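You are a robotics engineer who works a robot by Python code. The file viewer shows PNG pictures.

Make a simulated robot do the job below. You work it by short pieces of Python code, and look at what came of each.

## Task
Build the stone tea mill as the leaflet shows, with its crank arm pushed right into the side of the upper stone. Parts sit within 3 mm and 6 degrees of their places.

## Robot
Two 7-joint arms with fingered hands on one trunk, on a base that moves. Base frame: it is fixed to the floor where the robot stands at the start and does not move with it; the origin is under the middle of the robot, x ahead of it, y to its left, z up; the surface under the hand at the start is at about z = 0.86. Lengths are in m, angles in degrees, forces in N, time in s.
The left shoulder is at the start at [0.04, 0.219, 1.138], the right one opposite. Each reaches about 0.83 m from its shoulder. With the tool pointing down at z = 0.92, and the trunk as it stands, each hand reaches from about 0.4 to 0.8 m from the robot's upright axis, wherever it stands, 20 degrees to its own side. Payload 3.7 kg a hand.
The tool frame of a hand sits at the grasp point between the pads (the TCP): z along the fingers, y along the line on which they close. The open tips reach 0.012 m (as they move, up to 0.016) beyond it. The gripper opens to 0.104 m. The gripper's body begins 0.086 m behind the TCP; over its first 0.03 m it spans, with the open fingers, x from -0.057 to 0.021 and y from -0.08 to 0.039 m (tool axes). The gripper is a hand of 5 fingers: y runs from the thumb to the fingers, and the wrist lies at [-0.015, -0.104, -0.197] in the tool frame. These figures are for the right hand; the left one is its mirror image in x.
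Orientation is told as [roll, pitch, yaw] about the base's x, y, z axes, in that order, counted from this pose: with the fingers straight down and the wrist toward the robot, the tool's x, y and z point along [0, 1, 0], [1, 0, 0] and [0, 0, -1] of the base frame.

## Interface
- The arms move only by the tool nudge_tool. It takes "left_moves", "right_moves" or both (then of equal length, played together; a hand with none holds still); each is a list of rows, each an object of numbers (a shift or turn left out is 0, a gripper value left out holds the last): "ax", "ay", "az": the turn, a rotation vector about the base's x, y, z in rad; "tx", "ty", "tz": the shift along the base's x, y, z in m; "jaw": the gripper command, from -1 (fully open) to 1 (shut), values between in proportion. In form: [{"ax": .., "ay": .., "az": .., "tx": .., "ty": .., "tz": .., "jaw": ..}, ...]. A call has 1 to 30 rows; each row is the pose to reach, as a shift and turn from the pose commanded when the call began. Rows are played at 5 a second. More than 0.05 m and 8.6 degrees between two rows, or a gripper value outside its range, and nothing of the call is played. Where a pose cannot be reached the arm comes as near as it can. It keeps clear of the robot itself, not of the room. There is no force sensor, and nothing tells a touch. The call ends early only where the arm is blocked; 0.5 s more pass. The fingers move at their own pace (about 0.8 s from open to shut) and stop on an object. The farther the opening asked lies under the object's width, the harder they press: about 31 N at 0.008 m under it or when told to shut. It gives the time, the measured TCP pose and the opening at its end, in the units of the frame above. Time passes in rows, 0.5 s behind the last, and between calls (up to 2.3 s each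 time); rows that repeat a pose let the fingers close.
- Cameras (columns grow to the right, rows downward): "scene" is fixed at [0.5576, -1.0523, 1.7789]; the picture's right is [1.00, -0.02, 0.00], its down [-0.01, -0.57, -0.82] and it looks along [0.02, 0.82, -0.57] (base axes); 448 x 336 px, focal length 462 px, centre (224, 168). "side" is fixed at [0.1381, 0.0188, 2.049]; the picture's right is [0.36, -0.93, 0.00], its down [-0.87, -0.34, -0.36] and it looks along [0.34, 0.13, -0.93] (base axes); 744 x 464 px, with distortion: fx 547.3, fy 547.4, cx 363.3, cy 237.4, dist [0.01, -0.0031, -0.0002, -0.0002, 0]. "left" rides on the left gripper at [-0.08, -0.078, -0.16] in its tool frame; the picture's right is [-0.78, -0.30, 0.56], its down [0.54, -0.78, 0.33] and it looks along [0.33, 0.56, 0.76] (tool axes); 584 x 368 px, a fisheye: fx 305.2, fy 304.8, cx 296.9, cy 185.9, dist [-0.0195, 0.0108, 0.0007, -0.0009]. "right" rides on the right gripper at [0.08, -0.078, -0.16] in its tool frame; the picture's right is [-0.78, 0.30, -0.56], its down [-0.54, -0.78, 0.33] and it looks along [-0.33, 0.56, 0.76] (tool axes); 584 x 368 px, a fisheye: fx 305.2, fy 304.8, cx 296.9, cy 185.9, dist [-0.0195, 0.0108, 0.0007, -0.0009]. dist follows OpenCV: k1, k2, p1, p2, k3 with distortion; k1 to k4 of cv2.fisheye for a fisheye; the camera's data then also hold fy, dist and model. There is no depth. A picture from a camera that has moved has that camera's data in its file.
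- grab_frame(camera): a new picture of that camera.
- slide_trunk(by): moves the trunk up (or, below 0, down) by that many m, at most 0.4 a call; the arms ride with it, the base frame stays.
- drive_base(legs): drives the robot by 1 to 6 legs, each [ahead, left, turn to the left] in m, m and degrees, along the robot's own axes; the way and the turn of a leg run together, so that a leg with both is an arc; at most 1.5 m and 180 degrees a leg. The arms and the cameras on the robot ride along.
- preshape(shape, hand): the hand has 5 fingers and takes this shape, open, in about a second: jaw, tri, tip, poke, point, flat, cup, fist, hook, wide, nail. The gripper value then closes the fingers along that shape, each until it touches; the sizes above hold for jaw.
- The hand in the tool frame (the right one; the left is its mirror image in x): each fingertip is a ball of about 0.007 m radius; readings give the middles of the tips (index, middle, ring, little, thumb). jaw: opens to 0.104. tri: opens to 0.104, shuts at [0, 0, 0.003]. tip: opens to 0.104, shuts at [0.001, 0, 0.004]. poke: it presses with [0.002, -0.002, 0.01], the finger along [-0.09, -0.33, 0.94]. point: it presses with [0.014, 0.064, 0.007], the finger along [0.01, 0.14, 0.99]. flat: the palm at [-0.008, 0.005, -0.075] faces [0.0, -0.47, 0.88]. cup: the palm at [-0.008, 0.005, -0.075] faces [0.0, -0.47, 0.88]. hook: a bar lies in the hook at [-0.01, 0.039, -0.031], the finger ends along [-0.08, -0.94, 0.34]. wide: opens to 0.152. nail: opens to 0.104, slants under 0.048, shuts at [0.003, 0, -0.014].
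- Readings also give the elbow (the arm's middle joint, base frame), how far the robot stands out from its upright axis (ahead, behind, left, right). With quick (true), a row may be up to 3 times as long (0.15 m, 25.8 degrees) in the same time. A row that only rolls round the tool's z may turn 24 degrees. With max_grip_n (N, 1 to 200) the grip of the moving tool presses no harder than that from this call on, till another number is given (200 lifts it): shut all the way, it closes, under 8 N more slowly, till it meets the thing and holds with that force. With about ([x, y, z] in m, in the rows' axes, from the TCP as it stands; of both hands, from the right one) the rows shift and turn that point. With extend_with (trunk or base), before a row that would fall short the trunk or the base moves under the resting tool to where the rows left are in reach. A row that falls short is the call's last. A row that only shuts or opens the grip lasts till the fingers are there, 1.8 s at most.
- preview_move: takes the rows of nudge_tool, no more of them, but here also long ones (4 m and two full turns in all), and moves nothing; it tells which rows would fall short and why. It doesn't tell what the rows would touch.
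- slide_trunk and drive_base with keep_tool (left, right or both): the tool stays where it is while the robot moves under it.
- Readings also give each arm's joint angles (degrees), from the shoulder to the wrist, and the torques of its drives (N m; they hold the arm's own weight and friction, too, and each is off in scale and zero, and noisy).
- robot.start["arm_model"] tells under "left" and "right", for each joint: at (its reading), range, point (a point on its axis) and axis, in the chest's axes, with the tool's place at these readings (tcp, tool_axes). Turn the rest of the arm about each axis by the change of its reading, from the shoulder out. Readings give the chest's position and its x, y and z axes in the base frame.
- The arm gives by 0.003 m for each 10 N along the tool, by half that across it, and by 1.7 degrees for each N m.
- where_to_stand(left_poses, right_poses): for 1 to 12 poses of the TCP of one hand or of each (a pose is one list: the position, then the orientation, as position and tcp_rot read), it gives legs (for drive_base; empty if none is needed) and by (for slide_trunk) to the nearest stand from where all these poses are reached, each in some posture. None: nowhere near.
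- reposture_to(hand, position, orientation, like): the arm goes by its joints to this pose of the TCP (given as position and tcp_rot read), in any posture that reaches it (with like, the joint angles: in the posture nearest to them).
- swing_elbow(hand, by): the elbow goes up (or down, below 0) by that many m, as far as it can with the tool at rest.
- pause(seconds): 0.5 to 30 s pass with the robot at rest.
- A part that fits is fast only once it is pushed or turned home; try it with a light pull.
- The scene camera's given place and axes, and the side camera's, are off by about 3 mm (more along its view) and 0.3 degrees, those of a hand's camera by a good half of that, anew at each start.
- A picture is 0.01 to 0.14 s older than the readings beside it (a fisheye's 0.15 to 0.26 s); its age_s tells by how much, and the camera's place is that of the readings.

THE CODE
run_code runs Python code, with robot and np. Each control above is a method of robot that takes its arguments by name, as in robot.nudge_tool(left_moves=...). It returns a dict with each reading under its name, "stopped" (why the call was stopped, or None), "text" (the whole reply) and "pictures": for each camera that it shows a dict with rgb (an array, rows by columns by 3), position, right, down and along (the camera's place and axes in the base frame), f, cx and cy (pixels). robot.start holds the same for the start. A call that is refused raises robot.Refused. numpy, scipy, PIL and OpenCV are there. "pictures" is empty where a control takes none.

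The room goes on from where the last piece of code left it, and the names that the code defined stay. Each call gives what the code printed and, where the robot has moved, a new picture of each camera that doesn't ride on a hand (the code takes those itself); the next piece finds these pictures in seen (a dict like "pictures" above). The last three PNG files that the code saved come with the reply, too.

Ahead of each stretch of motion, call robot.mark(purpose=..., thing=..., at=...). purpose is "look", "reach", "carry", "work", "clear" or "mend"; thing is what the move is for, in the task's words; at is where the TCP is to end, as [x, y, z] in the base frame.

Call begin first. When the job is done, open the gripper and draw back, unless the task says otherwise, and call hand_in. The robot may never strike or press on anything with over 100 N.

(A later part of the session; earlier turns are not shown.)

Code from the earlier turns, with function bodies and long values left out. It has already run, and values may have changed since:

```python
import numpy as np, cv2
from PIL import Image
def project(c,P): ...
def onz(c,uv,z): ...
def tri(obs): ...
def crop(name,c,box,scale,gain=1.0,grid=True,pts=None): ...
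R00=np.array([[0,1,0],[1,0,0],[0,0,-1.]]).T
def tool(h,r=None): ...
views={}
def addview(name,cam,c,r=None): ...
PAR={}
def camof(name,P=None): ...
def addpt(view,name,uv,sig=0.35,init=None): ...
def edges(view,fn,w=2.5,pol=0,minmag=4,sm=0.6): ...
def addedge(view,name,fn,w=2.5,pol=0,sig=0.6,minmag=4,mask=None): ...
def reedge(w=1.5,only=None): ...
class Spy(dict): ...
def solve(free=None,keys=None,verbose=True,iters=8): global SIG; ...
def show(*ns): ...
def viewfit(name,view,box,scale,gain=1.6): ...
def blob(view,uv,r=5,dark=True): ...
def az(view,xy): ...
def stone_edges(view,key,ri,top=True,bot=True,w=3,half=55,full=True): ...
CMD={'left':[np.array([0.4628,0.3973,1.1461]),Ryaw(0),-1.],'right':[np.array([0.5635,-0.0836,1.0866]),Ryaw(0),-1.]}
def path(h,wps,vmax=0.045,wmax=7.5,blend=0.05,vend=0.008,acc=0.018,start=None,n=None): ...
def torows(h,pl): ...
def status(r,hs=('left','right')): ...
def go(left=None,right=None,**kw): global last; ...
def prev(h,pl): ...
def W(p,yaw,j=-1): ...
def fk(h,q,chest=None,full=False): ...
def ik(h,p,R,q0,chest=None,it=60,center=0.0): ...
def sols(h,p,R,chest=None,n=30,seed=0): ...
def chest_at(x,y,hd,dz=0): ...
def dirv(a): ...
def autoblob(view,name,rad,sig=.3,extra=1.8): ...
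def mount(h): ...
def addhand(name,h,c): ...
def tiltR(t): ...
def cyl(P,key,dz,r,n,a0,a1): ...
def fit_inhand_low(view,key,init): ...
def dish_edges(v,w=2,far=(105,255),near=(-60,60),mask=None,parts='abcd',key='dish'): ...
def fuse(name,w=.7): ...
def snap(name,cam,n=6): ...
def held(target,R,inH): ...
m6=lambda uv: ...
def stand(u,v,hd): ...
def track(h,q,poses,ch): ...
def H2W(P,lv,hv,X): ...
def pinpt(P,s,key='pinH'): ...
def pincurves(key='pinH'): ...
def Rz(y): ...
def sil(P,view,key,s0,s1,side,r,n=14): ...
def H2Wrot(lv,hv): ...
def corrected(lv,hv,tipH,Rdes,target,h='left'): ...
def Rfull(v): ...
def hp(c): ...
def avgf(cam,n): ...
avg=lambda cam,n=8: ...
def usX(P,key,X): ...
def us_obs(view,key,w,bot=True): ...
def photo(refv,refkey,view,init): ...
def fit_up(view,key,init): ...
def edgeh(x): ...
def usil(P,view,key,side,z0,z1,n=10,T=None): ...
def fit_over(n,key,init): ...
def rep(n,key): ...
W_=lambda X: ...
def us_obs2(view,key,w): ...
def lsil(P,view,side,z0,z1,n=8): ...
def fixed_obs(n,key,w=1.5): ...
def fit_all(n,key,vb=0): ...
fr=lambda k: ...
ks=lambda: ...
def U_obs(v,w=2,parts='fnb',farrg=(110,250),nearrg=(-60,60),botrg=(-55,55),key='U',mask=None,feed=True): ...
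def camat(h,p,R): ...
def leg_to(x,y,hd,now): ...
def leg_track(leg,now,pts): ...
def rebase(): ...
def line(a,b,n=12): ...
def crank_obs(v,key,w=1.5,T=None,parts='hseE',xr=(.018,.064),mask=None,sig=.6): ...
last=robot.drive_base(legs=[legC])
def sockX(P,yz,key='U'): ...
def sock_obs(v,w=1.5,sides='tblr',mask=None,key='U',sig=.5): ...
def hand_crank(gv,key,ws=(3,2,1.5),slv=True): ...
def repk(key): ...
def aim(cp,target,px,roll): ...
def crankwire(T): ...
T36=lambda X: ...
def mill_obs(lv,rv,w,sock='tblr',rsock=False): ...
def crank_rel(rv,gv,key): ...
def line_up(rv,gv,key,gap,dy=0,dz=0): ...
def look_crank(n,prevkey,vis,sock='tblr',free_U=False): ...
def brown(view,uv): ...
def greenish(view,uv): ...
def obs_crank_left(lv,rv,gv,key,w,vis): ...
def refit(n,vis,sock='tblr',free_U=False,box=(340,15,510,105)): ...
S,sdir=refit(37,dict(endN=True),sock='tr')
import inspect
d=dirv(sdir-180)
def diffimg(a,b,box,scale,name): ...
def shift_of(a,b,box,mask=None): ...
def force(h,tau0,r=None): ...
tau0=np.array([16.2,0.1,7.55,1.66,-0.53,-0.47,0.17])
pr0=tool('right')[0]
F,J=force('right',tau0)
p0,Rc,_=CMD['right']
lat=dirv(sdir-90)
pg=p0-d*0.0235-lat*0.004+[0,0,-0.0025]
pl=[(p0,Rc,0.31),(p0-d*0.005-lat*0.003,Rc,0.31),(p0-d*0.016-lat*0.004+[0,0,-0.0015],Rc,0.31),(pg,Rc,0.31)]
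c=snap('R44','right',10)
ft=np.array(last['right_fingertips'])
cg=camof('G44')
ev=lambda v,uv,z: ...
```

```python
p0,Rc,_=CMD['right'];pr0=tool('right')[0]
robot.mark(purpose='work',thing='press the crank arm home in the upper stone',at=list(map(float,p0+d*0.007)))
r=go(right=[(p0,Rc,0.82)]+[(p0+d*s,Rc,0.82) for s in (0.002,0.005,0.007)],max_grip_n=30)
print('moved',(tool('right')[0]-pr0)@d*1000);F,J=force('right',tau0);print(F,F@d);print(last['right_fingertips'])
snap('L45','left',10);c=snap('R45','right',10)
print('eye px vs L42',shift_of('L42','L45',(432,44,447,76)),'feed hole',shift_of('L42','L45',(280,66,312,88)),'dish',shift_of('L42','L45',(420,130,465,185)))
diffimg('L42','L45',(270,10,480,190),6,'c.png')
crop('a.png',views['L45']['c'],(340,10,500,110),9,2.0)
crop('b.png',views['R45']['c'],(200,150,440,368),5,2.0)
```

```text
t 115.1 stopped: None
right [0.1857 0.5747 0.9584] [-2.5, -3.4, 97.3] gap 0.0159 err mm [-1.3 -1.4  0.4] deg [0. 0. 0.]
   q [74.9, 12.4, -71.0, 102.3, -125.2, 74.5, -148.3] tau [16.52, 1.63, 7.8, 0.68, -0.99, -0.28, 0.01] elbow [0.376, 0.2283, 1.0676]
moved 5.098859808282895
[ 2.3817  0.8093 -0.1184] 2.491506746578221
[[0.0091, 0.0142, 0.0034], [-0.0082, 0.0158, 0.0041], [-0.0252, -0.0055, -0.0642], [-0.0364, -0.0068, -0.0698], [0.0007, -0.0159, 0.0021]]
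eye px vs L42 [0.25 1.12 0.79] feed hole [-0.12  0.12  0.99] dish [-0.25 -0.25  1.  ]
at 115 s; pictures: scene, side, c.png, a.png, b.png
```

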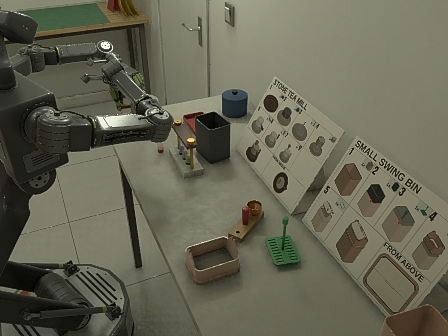

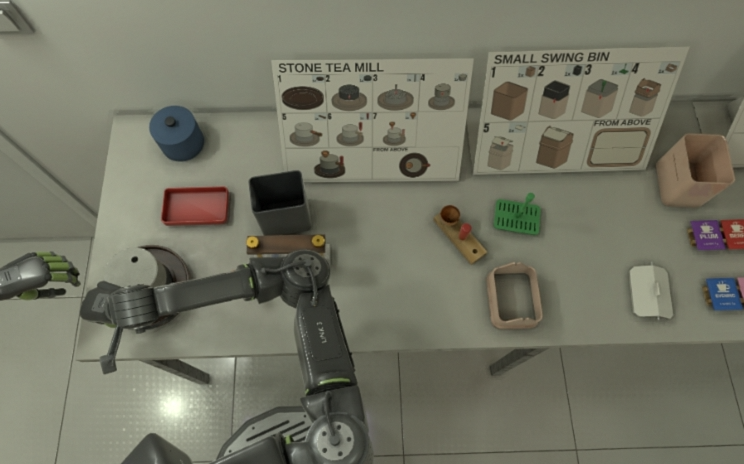

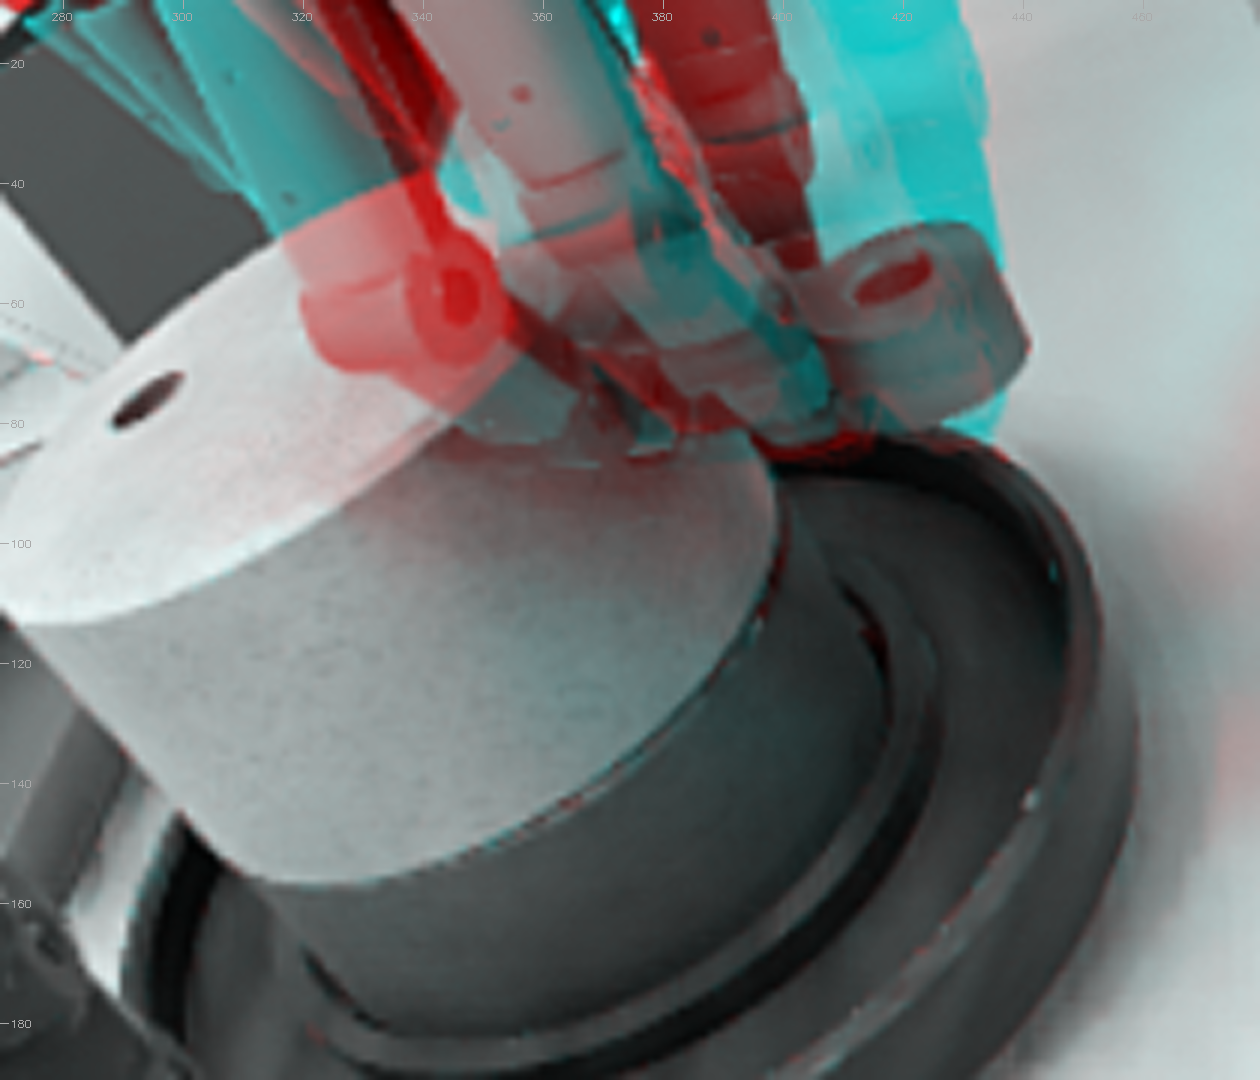

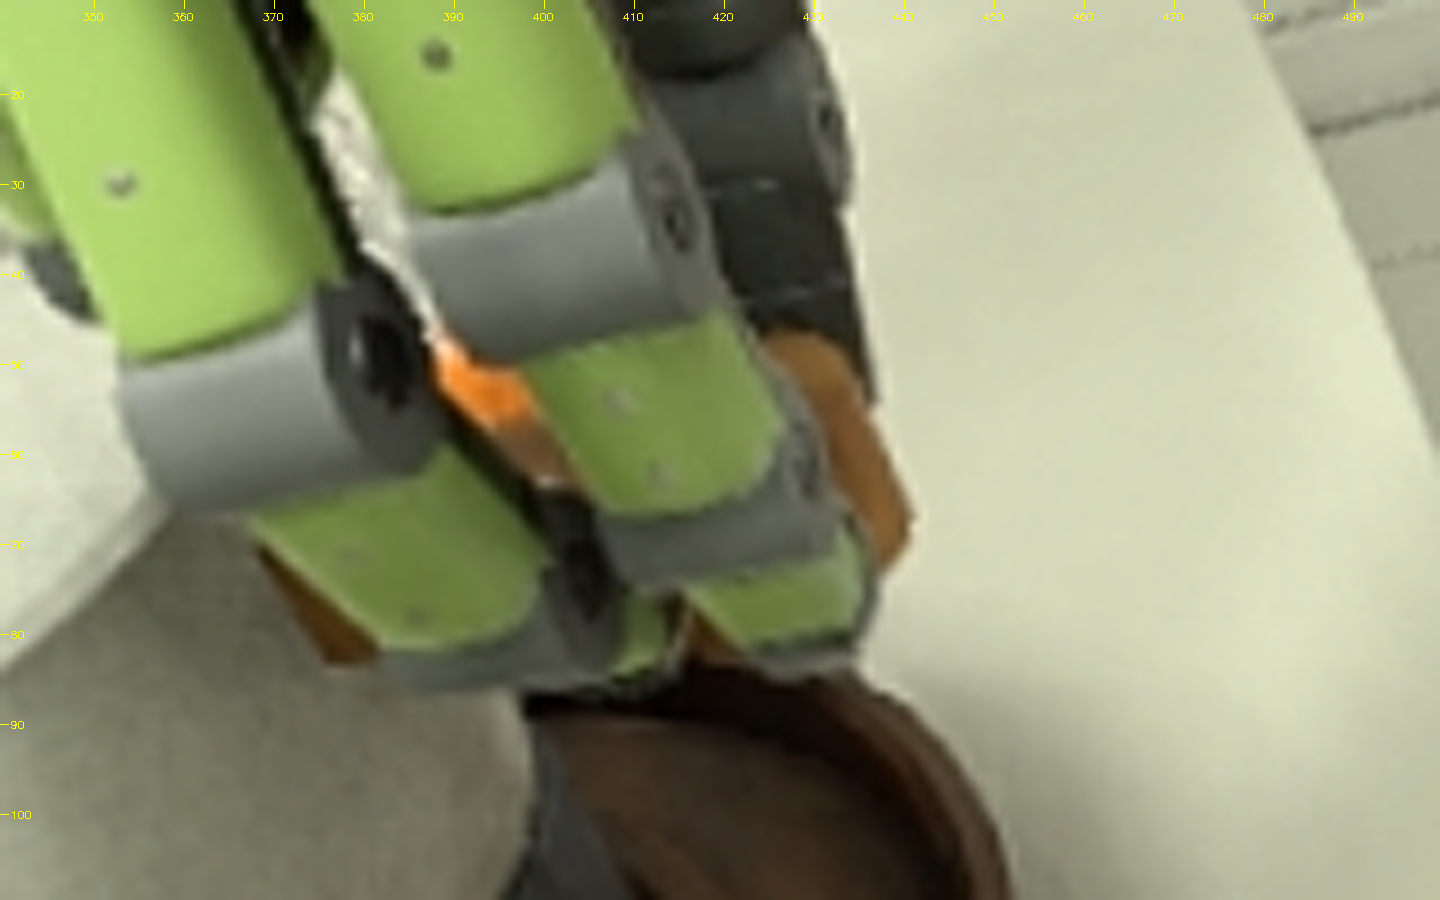

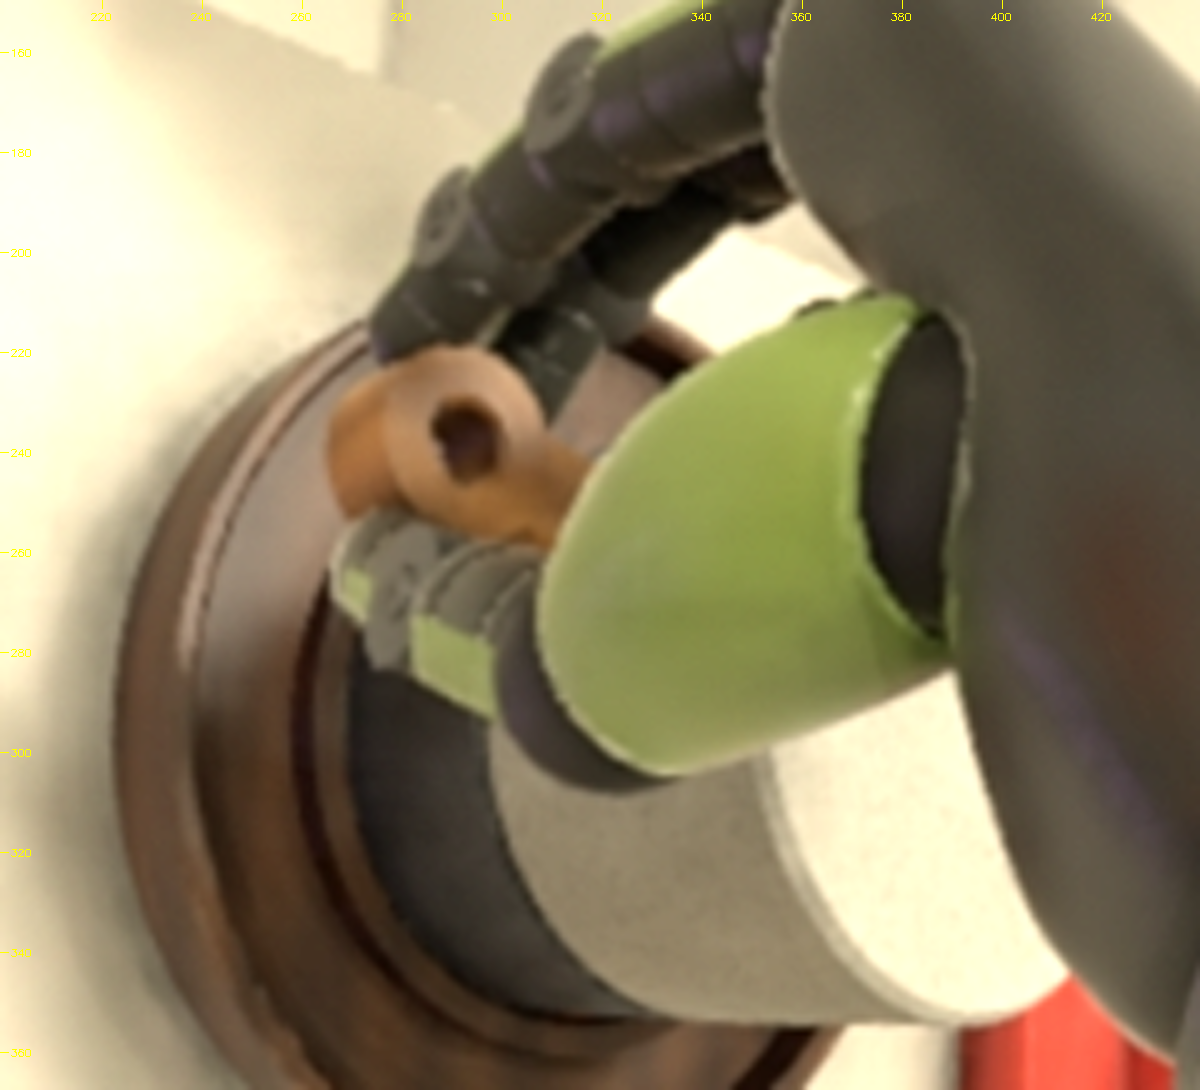

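```python
p0,Rc,_=CMD['right'];pr0=tool('right')[0]
robot.mark(purpose='work',thing='press the crank arm home in the upper stone',at=list(map(float,p0+d*0.005)))
r=go(right=[(p0+d*s,Rc,0.82) for s in (0.002,0.004,0.0055)])
print('moved',(tool('right')[0]-pr0)@d*1000);F,J=force('right',tau0);print(F,F@d);print(last['right_fingertips'])
snap('L46','left',10);c=snap('R46','right',10)
print('eye px',shift_of('L45','L46',(430,44,447,76)),'feed hole',shift_of('L45','L46',(280,66,312,88)),'dish',shift_of('L45','L46',(420,130,465,185)),'in hand',shift_of('R45','R46',(280,222,306,250)))
diffimg('L45','L46',(270,10,480,190),6,'c.png')
```

```text
t 116.0 stopped: None
right [0.1875 0.5754 0.9585] [-2.2, -3.5, 97.6] gap 0.0151 err mm [-4.9 -1.8  0.5] deg [0.1 0.4 0.3]
   q [74.8, 12.7, -70.9, 101.8, -124.6, 73.9, -149.1] tau [16.63, 4.5, 7.89, -0.99, -2.13, 0.21, -0.21] elbow [0.3756, 0.2301, 1.0658]
moved 1.8996282274513294
[ 7.5408  2.834  -1.0128] 7.939585284931864
[[0.0104, 0.0146, 0.0033], [-0.0092, 0.0139, 0.0043], [-0.0248, -0.0041, -0.0659], [-0.0373, -0.0065, -0.0714], [0.0007, -0.0158, 0.0022]]
eye px [-1.12  0.12  1.  ] feed hole [-0.12  0.12  0.99] dish [-0.12  0.    1.  ] in hand [-1.   -0.88  0.97]
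at 116 s; pictures: scene, side, c.png
```

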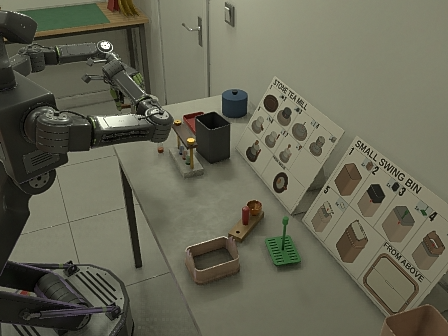

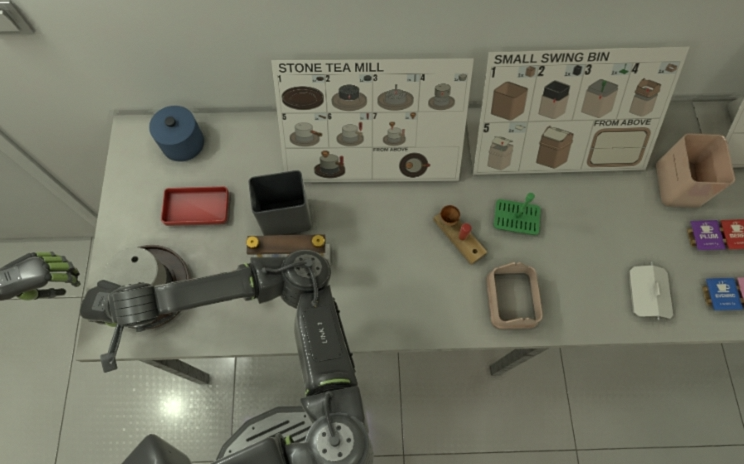

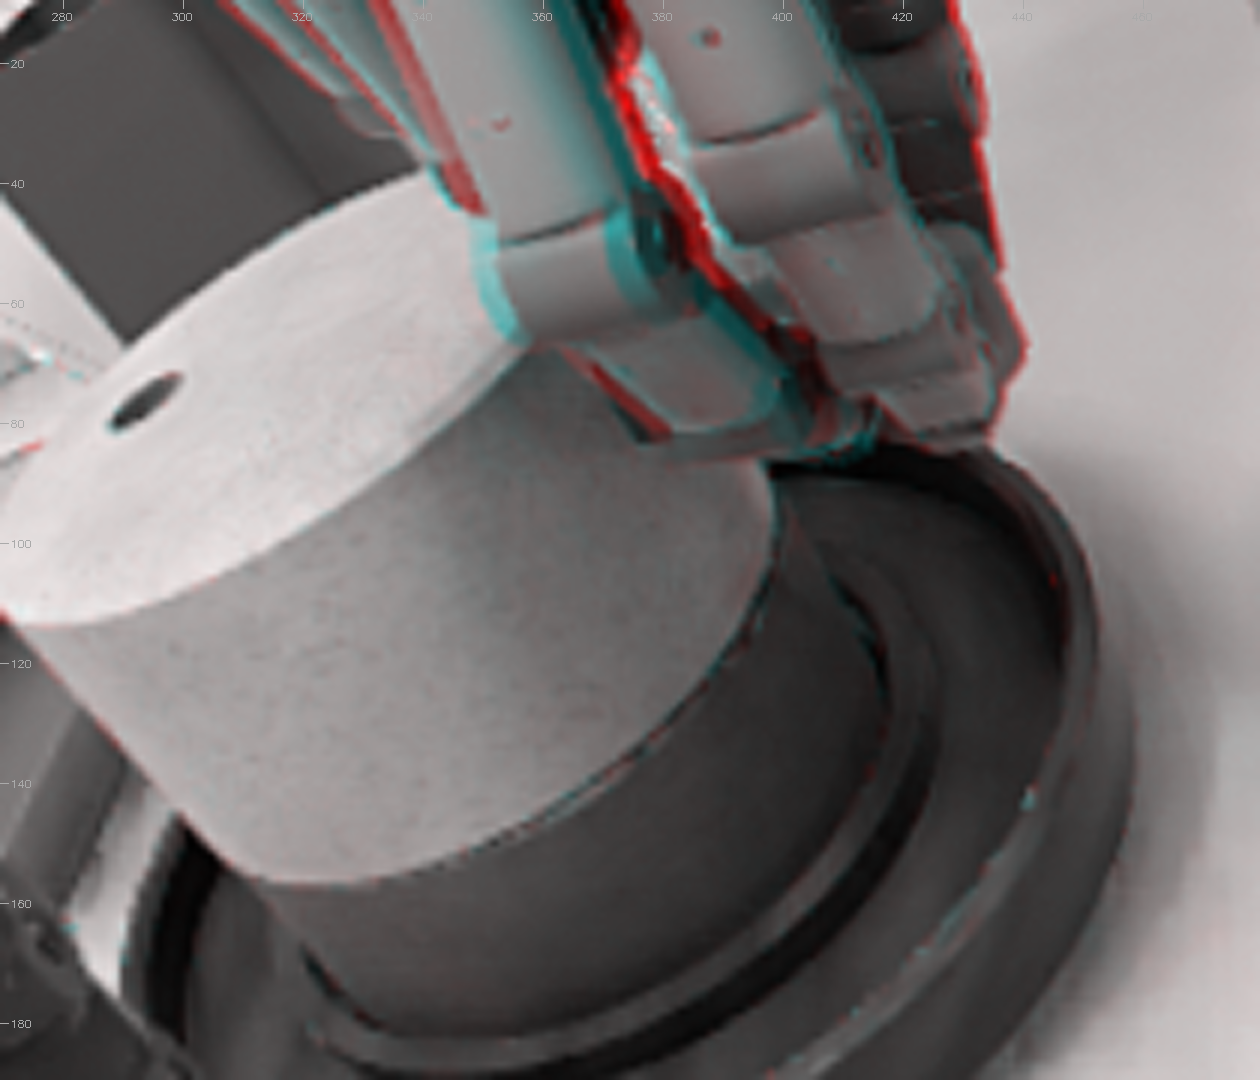

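```python
p0,Rc,_=CMD['right'];pr0=tool('right')[0]
r=go(right=[(p0+d*s,Rc,0.82) for s in (0.002,0.004,0.006)])
print('moved',(tool('right')[0]-pr0)@d*1000);F,J=force('right',tau0);print(F,F@d);print(last['right_fingertips'])
snap('L47','left',10);c=snap('R47','right',10)
print('eye px',shift_of('L46','L47',(430,44,447,76)),'feed hole',shift_of('L46','L47',(280,66,312,88)),'dish',shift_of('L46','L47',(420,130,465,185)),'in hand',shift_of('R46','R47',(280,222,306,250)))
diffimg('L46','L47',(270,10,480,190),6,'c.png')
```

```text
t 116.9 stopped: None
right [0.1898 0.5748 0.9596] [-2.0, -3.7, 98.0] gap 0.0155 err mm [-8.5 -3.5  1.6] deg [0.3 0.6 0.7]
   q [74.8, 13.1, -70.7, 101.2, -123.8, 73.2, -150.1] tau [18.39, 8.17, 8.52, -3.24, -3.4, 1.11, -0.34] elbow [0.3761, 0.2322, 1.0676]
moved 2.14582545811113
[14.6202  2.4603  0.0872] 14.821886977378087
[[0.01, 0.0159, 0.0034], [-0.0092, 0.0139, 0.0043], [-0.0248, -0.0041, -0.0659], [-0.0373, -0.0065, -0.0714], [0.0019, -0.0157, 0.0025]]
eye px [-2.5   1.    0.98] feed hole [-0.62  0.25  0.99] dish [-0.5  0.   1. ] in hand [-2.   -1.38  0.98]
at 117 s; pictures: scene, side, c.png
```

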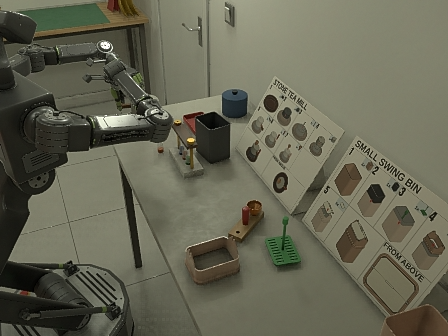

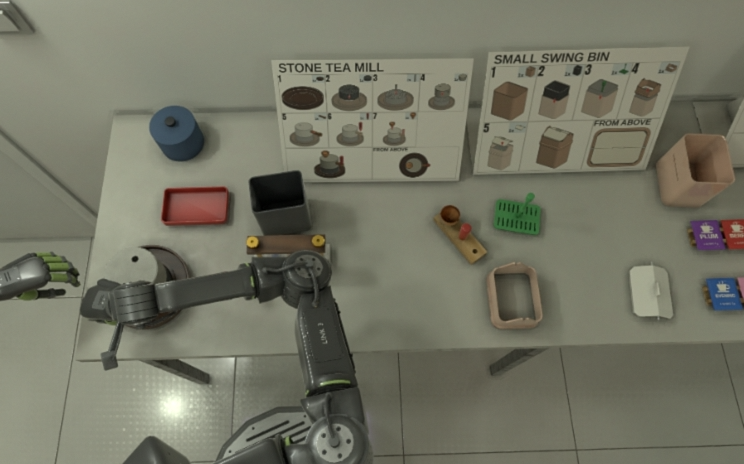

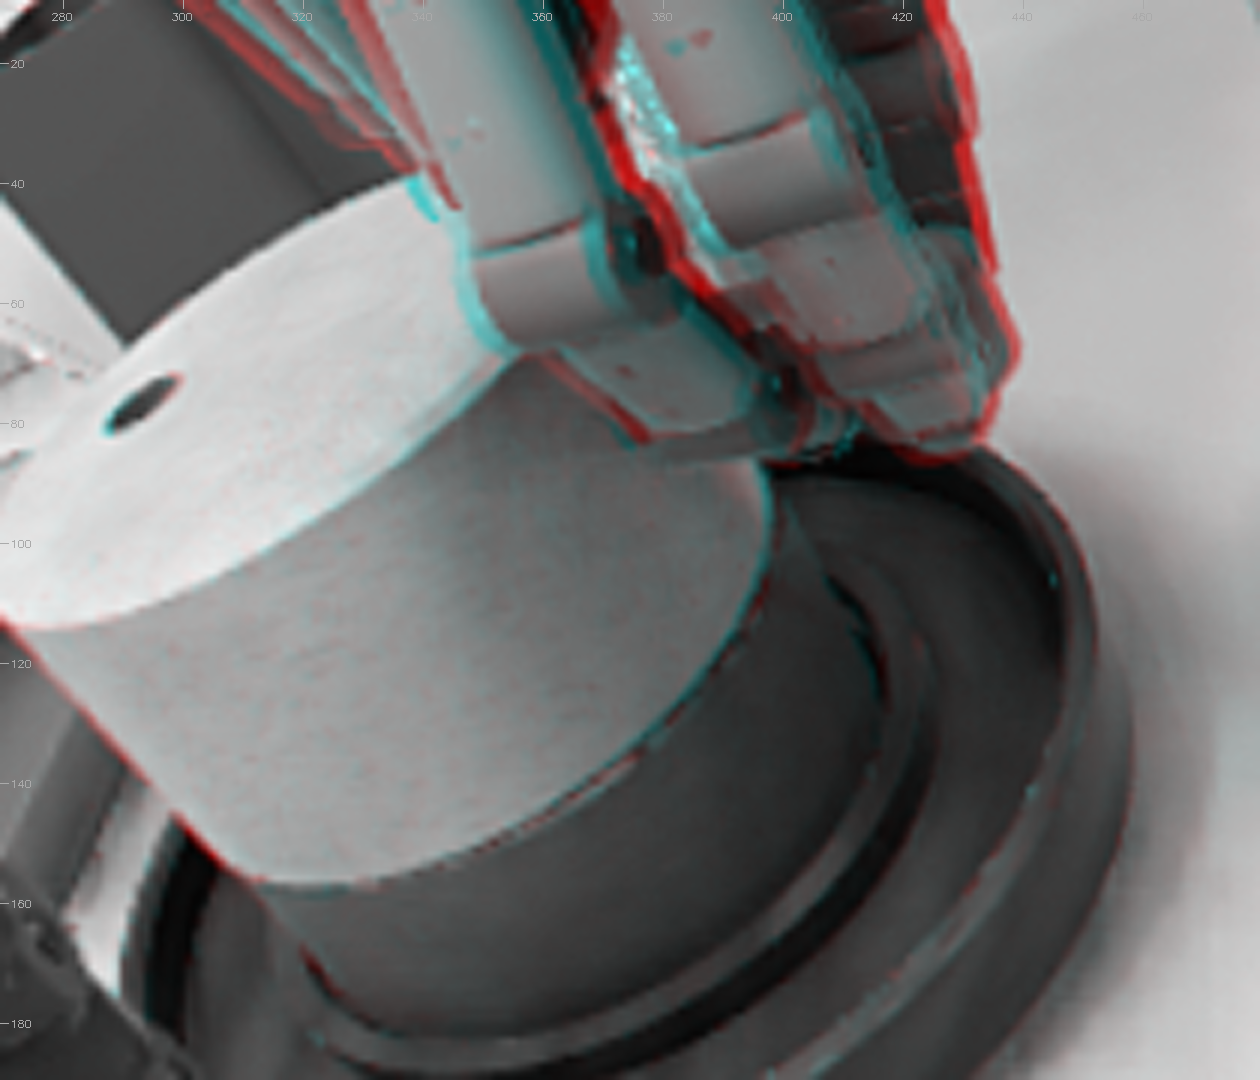

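```python
p0,Rc,_=CMD['right'];pr0=tool('right')[0]
robot.mark(purpose='work',thing='light pull on the crank arm',at=list(map(float,p0-d*0.0145)))
r=go(right=[(p0-d*s,Rc,0.82) for s in (0.005,0.010,0.0145)])
print('moved',(tool('right')[0]-pr0)@d*1000);F,J=force('right',tau0);print(F,F@d);print(last['right_fingertips'])
snap('L48','left',10);c=snap('R48','right',10)
print('vs L45: eye px',shift_of('L45','L48',(430,44,447,76)),'feed hole',shift_of('L45','L48',(280,66,312,88)),'dish',shift_of('L45','L48',(420,130,465,185)),'in hand',shift_of('R45','R48',(280,222,306,250)))
diffimg('L45','L48',(270,10,480,190),6,'c.png')
```

```text
t 118.1 stopped: None
right [0.1865 0.5726 0.9587] [-2.5, -3.5, 97.1] gap 0.0164 err mm [ 2.5 -3.   0.7] deg [ 0.1  0.1 -0.2]
   q [74.6, 12.1, -70.5, 102.5, -125.7, 75.4, -148.1] tau [16.57, -1.15, 7.59, 2.19, -0.49, -0.76, 0.18] elbow [0.3698, 0.231, 1.0614]
moved -3.6553050986520224
[-1.1162  0.6348  0.5903] -0.9766594291971175
[[0.0092, 0.0153, 0.0041], [-0.009, 0.015, 0.0044], [-0.0248, -0.0041, -0.0659], [-0.0373, -0.0065, -0.0714], [-0.0009, -0.0173, 0.0016]]
vs L45: eye px [ 1.   -0.25  0.92] feed hole [ 0.   -0.12  0.99] dish [0.88 0.5  0.99] in hand [-1.   -0.38  0.97]
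at 118 s; pictures: scene, side, c.png
```

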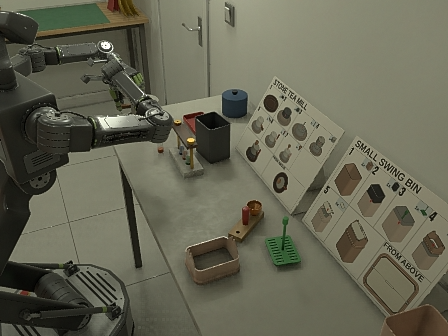

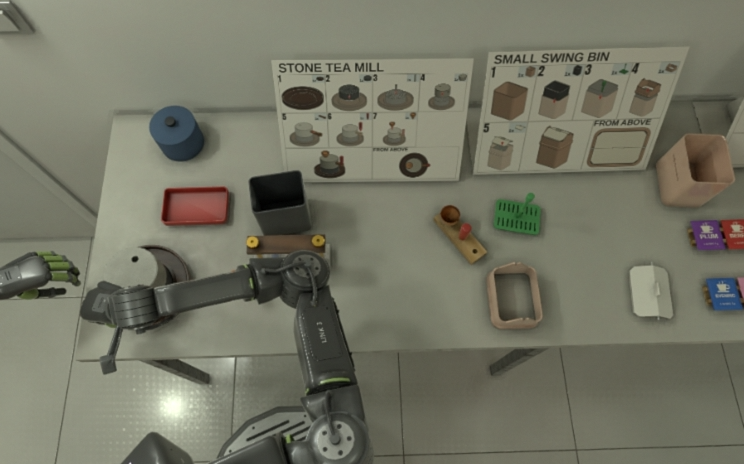

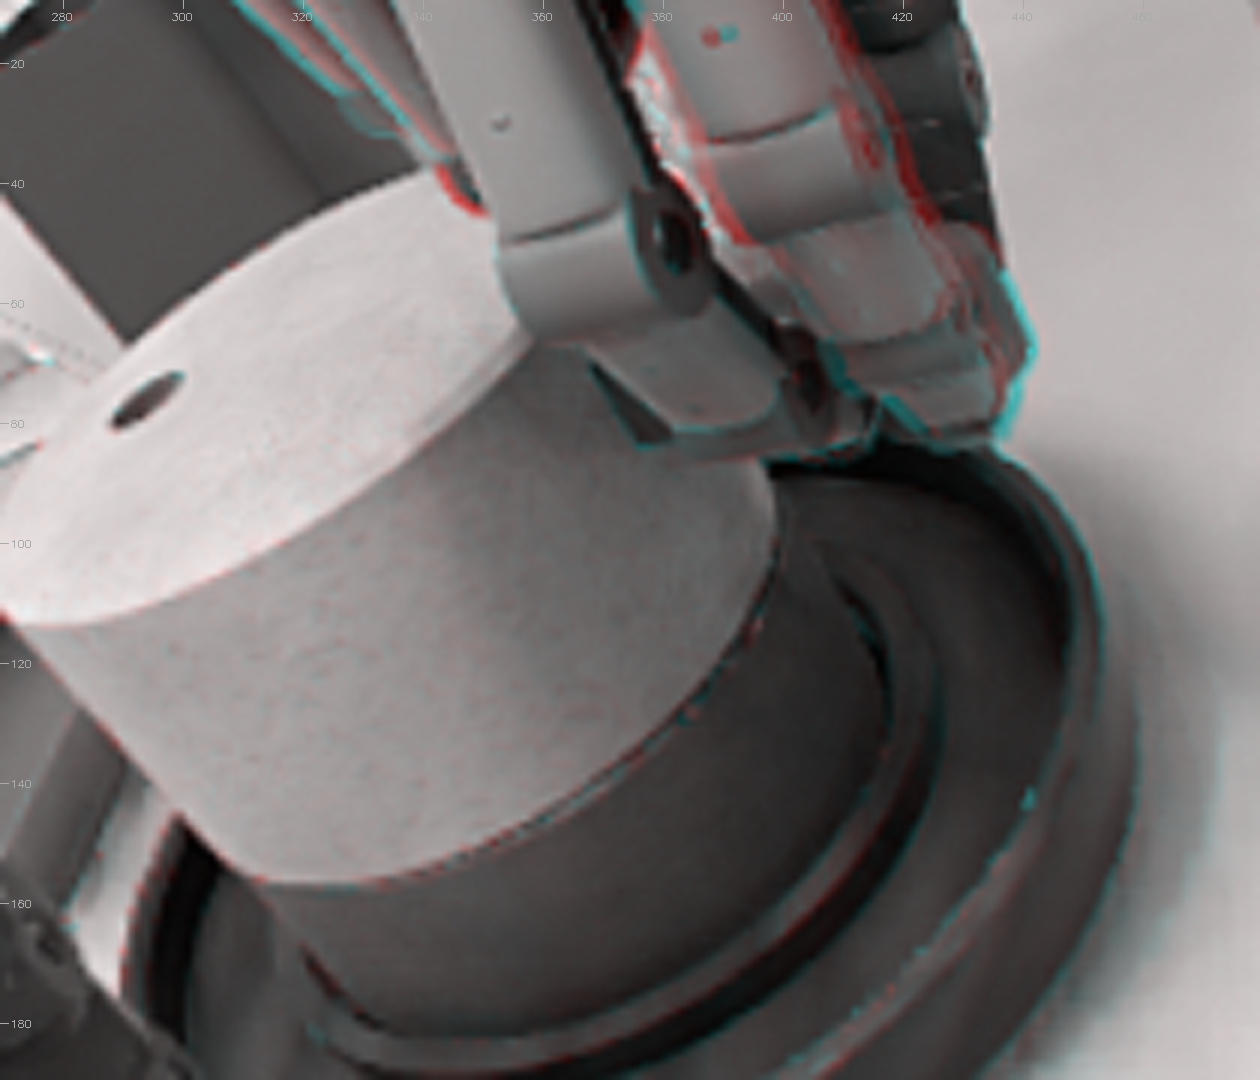

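```python
print([k for k in PAR.keys() if not k.startswith('v_')])
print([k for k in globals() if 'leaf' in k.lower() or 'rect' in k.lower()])
cs=camof([k for k in views if views[k]['cam']=='side'][0]);csc=camof([k for k in views if views[k]['cam']=='scene'][0])
print([ (k,views[k]['cam']) for k in views if views[k]['cam'] in('side','scene')])
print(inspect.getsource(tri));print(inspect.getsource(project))
```

```text
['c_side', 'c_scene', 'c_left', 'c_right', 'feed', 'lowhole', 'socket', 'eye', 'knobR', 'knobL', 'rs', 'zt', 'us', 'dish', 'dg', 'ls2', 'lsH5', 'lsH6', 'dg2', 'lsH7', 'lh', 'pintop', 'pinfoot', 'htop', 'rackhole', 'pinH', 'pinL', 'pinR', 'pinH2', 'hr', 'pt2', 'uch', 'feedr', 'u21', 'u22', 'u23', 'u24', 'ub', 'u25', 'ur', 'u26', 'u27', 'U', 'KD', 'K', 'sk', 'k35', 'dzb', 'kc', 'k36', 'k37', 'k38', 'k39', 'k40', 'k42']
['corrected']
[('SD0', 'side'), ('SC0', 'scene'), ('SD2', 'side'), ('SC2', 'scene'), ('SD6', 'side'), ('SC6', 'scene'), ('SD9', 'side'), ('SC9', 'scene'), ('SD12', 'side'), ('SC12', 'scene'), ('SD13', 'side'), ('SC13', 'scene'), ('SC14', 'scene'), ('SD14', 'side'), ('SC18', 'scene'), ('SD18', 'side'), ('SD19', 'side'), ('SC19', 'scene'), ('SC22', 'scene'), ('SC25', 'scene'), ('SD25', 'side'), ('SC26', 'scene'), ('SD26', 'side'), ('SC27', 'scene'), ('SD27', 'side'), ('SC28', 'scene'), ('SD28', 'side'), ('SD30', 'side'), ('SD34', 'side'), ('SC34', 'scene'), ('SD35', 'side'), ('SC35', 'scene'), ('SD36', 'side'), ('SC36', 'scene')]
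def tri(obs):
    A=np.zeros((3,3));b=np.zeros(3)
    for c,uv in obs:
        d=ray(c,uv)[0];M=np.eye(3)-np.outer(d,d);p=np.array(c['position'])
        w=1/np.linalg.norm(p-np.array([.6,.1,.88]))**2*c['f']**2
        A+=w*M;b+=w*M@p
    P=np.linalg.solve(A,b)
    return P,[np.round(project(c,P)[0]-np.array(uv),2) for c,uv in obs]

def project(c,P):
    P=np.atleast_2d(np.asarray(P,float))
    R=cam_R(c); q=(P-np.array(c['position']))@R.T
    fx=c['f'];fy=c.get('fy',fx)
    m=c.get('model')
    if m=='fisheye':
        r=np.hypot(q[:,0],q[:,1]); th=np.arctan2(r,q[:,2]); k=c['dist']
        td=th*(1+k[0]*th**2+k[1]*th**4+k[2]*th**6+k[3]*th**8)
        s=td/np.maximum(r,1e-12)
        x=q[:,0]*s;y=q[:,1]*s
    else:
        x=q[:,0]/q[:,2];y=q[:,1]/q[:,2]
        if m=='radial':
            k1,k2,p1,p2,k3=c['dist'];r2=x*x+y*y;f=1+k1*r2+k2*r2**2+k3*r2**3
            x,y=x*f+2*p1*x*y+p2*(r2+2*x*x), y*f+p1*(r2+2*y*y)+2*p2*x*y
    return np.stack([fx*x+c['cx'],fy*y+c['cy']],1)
at 118 s; pictures: none, as the robot has not moved
```

```python
sd=camof('SD36');sc=camof('SC36')
crop('a.png',views['SD36']['c'],(262,48,482,192),6,1.2)
crop('b.png',views['SC36']['c'],(235,68,355,230),7,1.3)
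P,e=tri([(sd,(415,165)),(sc,(280.5,182))]);print(P,e)
for k,v in views.items():
    if v['cam'] in('left','right') and v.get('rd') is not None:
        c=camof(k);uv=project(c,P)[0];dd=P-c['position']
        if 20<uv[0]<564 and 20<uv[1]<348 and dd@c['along']>0: print(k,np.round(uv),round(np.linalg.norm(dd),3))
```

```text
[0.7633 0.1322 0.9086] [array([ 0.03, -0.25]), array([-0.32,  0.16])]
L0 [439.  37.] 0.58
R0 [148.  60.] 0.459
L1 [313. 104.] 0.547
L2 [197.  33.] 0.432
R2 [148.  60.] 0.459
L5 [245.  31.] 0.412
L19 [445. 133.] 0.261
L20 [427.  65.] 0.192
L21 [431.  79.] 0.201
L22 [437. 105.] 0.227
L23 [438. 104.] 0.227
L24 [438. 104.] 0.227
Lw [438. 104.] 0.227
L30 [312.  74.] 0.566
R34 [311.  92.] 0.543
L34 [312.  73.] 0.566
at 118 s; pictures: a.png, b.png
```

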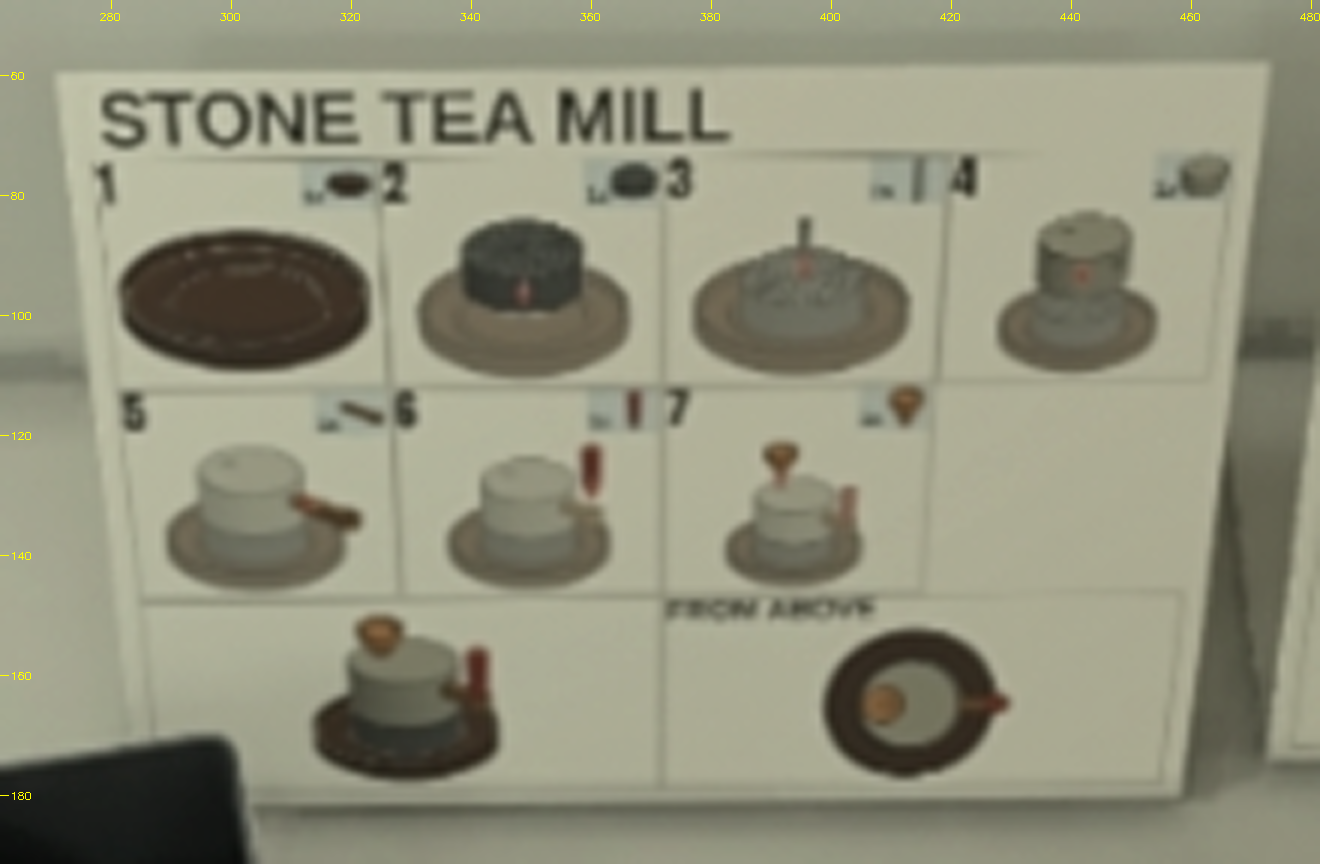

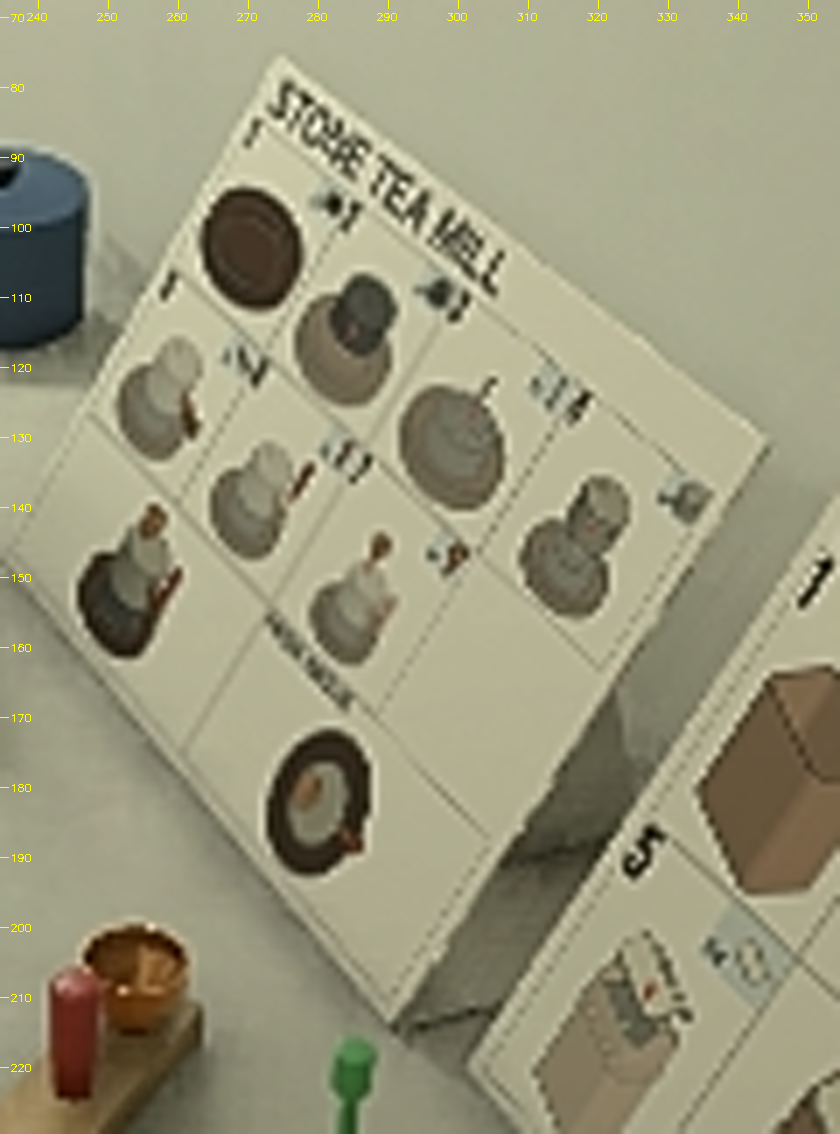

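```python
cor=[tri([(sd,a),(sc,b)]) for a,b in [((270.5,59),(274.3,75.3)),((473,57.5),(344.3,130)),((458.3,180),(290.3,214))]]
print(cor)
A,B,C=[c[0] for c in cor];ex=(B-A)/np.linalg.norm(B-A);ey=(C-B);ey-=ex*(ey@ex);ey/=np.linalg.norm(ey);nrm=np.cross(ex,ey);print(ex,ey,(P-A)@nrm)
def rectify(v,O,w,h,res=0.0001):
    c=camof(v);u=np.arange(-w/2,w/2,res);t=np.arange(-h/2,h/2,res);U,T=np.meshgrid(u,t)
    X=O+U.reshape(-1,1)*ex+T.reshape(-1,1)*ey;uv=project(c,X).astype(np.float32)
    return cv2.remap(np.clip(views[v]['c']['rgb'],0,255).astype(np.uint8),uv[:,0].reshape(U.shape),uv[:,1].reshape(U.shape),cv2.INTER_CUBIC)
ims=[rectify(v,P,0.09,0.08,0.000125) for v in('L20','L21','L22','L19')]
o=np.vstack([np.hstack(ims[:2]),np.hstack(ims[2:])]);Image.fromarray(np.clip(o*1.4,0,255).astype(np.uint8)).save('a.png')
```

```text
[(array([0.7674, 0.4704, 1.1275]), [array([-0.03,  0.45]), array([ 0.35, -0.31])]), (array([0.9224, 0.0811, 1.1282]), [array([-0.01,  0.01]), array([-0.03, -0.02])]), (array([0.7845, 0.025 , 0.867 ]), [array([-0.01, -0.01]), array([-0.03, -0.02])])]
[ 0.37   -0.929   0.0018] [-0.4595 -0.1847 -0.8688] -0.003318512510281272
at 118 s; pictures: a.png
```

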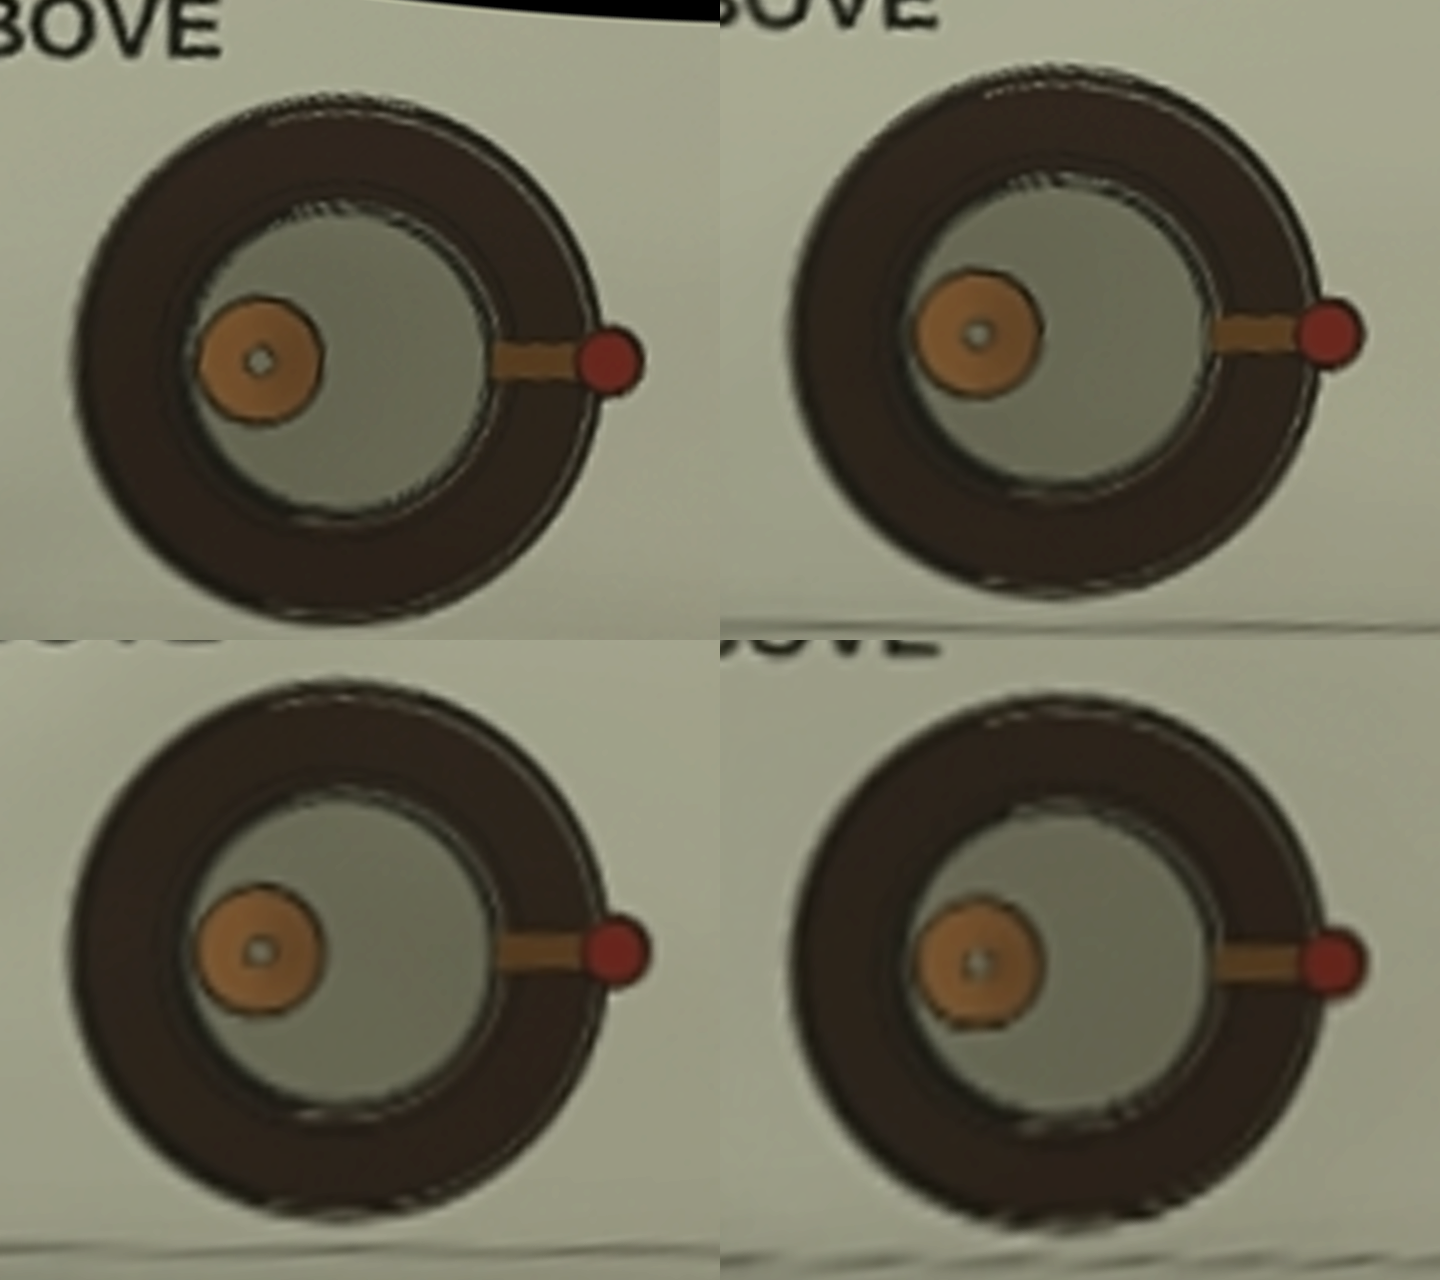

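```python
p0,Rc,_=CMD['right'];pr0=tool('right')[0]
robot.mark(purpose='work',thing='light pull on the crank arm',at=list(map(float,p0-d*0.0035)))
r=go(right=[(p0-d*s,Rc,0.82) for s in (0.002,0.0035)])
print('moved',(tool('right')[0]-pr0)@d*1000);F,J=force('right',tau0);print(F,F@d);print(last['right_fingertips'])
snap('L49','left',10);c=snap('R49','right',10)
print('eye px',shift_of('L48','L49',(430,44,447,76)),'feed hole',shift_of('L48','L49',(280,66,312,88)),'dish',shift_of('L48','L49',(420,130,465,185)),'in hand',shift_of('R48','R49',(280,222,306,250)))
diffimg('L48','L49',(270,10,480,190),6,'c.png')
```

```text
t 119.0 stopped: None
right [0.1823 0.5727 0.9577] [-2.5, -3.4, 97.2] gap 0.0162 err mm [ 1.7 -2.2 -0.3] deg [ 0.   0.  -0.1]
   q [74.6, 11.8, -70.7, 102.8, -126.0, 75.6, -147.5] tau [15.64, -0.66, 8.18, 2.4, -0.45, -0.8, 0.15] elbow [0.3725, 0.2362, 1.0612]
moved -4.105994078130234
[-1.1971  0.1973  1.2105] -1.1385136085698428
[[0.0092, 0.0153, 0.0041], [-0.009, 0.015, 0.0044], [-0.0248, -0.0041, -0.0659], [-0.0373, -0.0065, -0.0714], [-0.0005, -0.0154, 0.0019]]
eye px [ 3.88 -0.62  0.99] feed hole [-0.38 -0.25  0.99] dish [-0.75 -0.5   0.99] in hand [0.75 1.   0.98]
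at 119 s; pictures: scene, side, c.png
```

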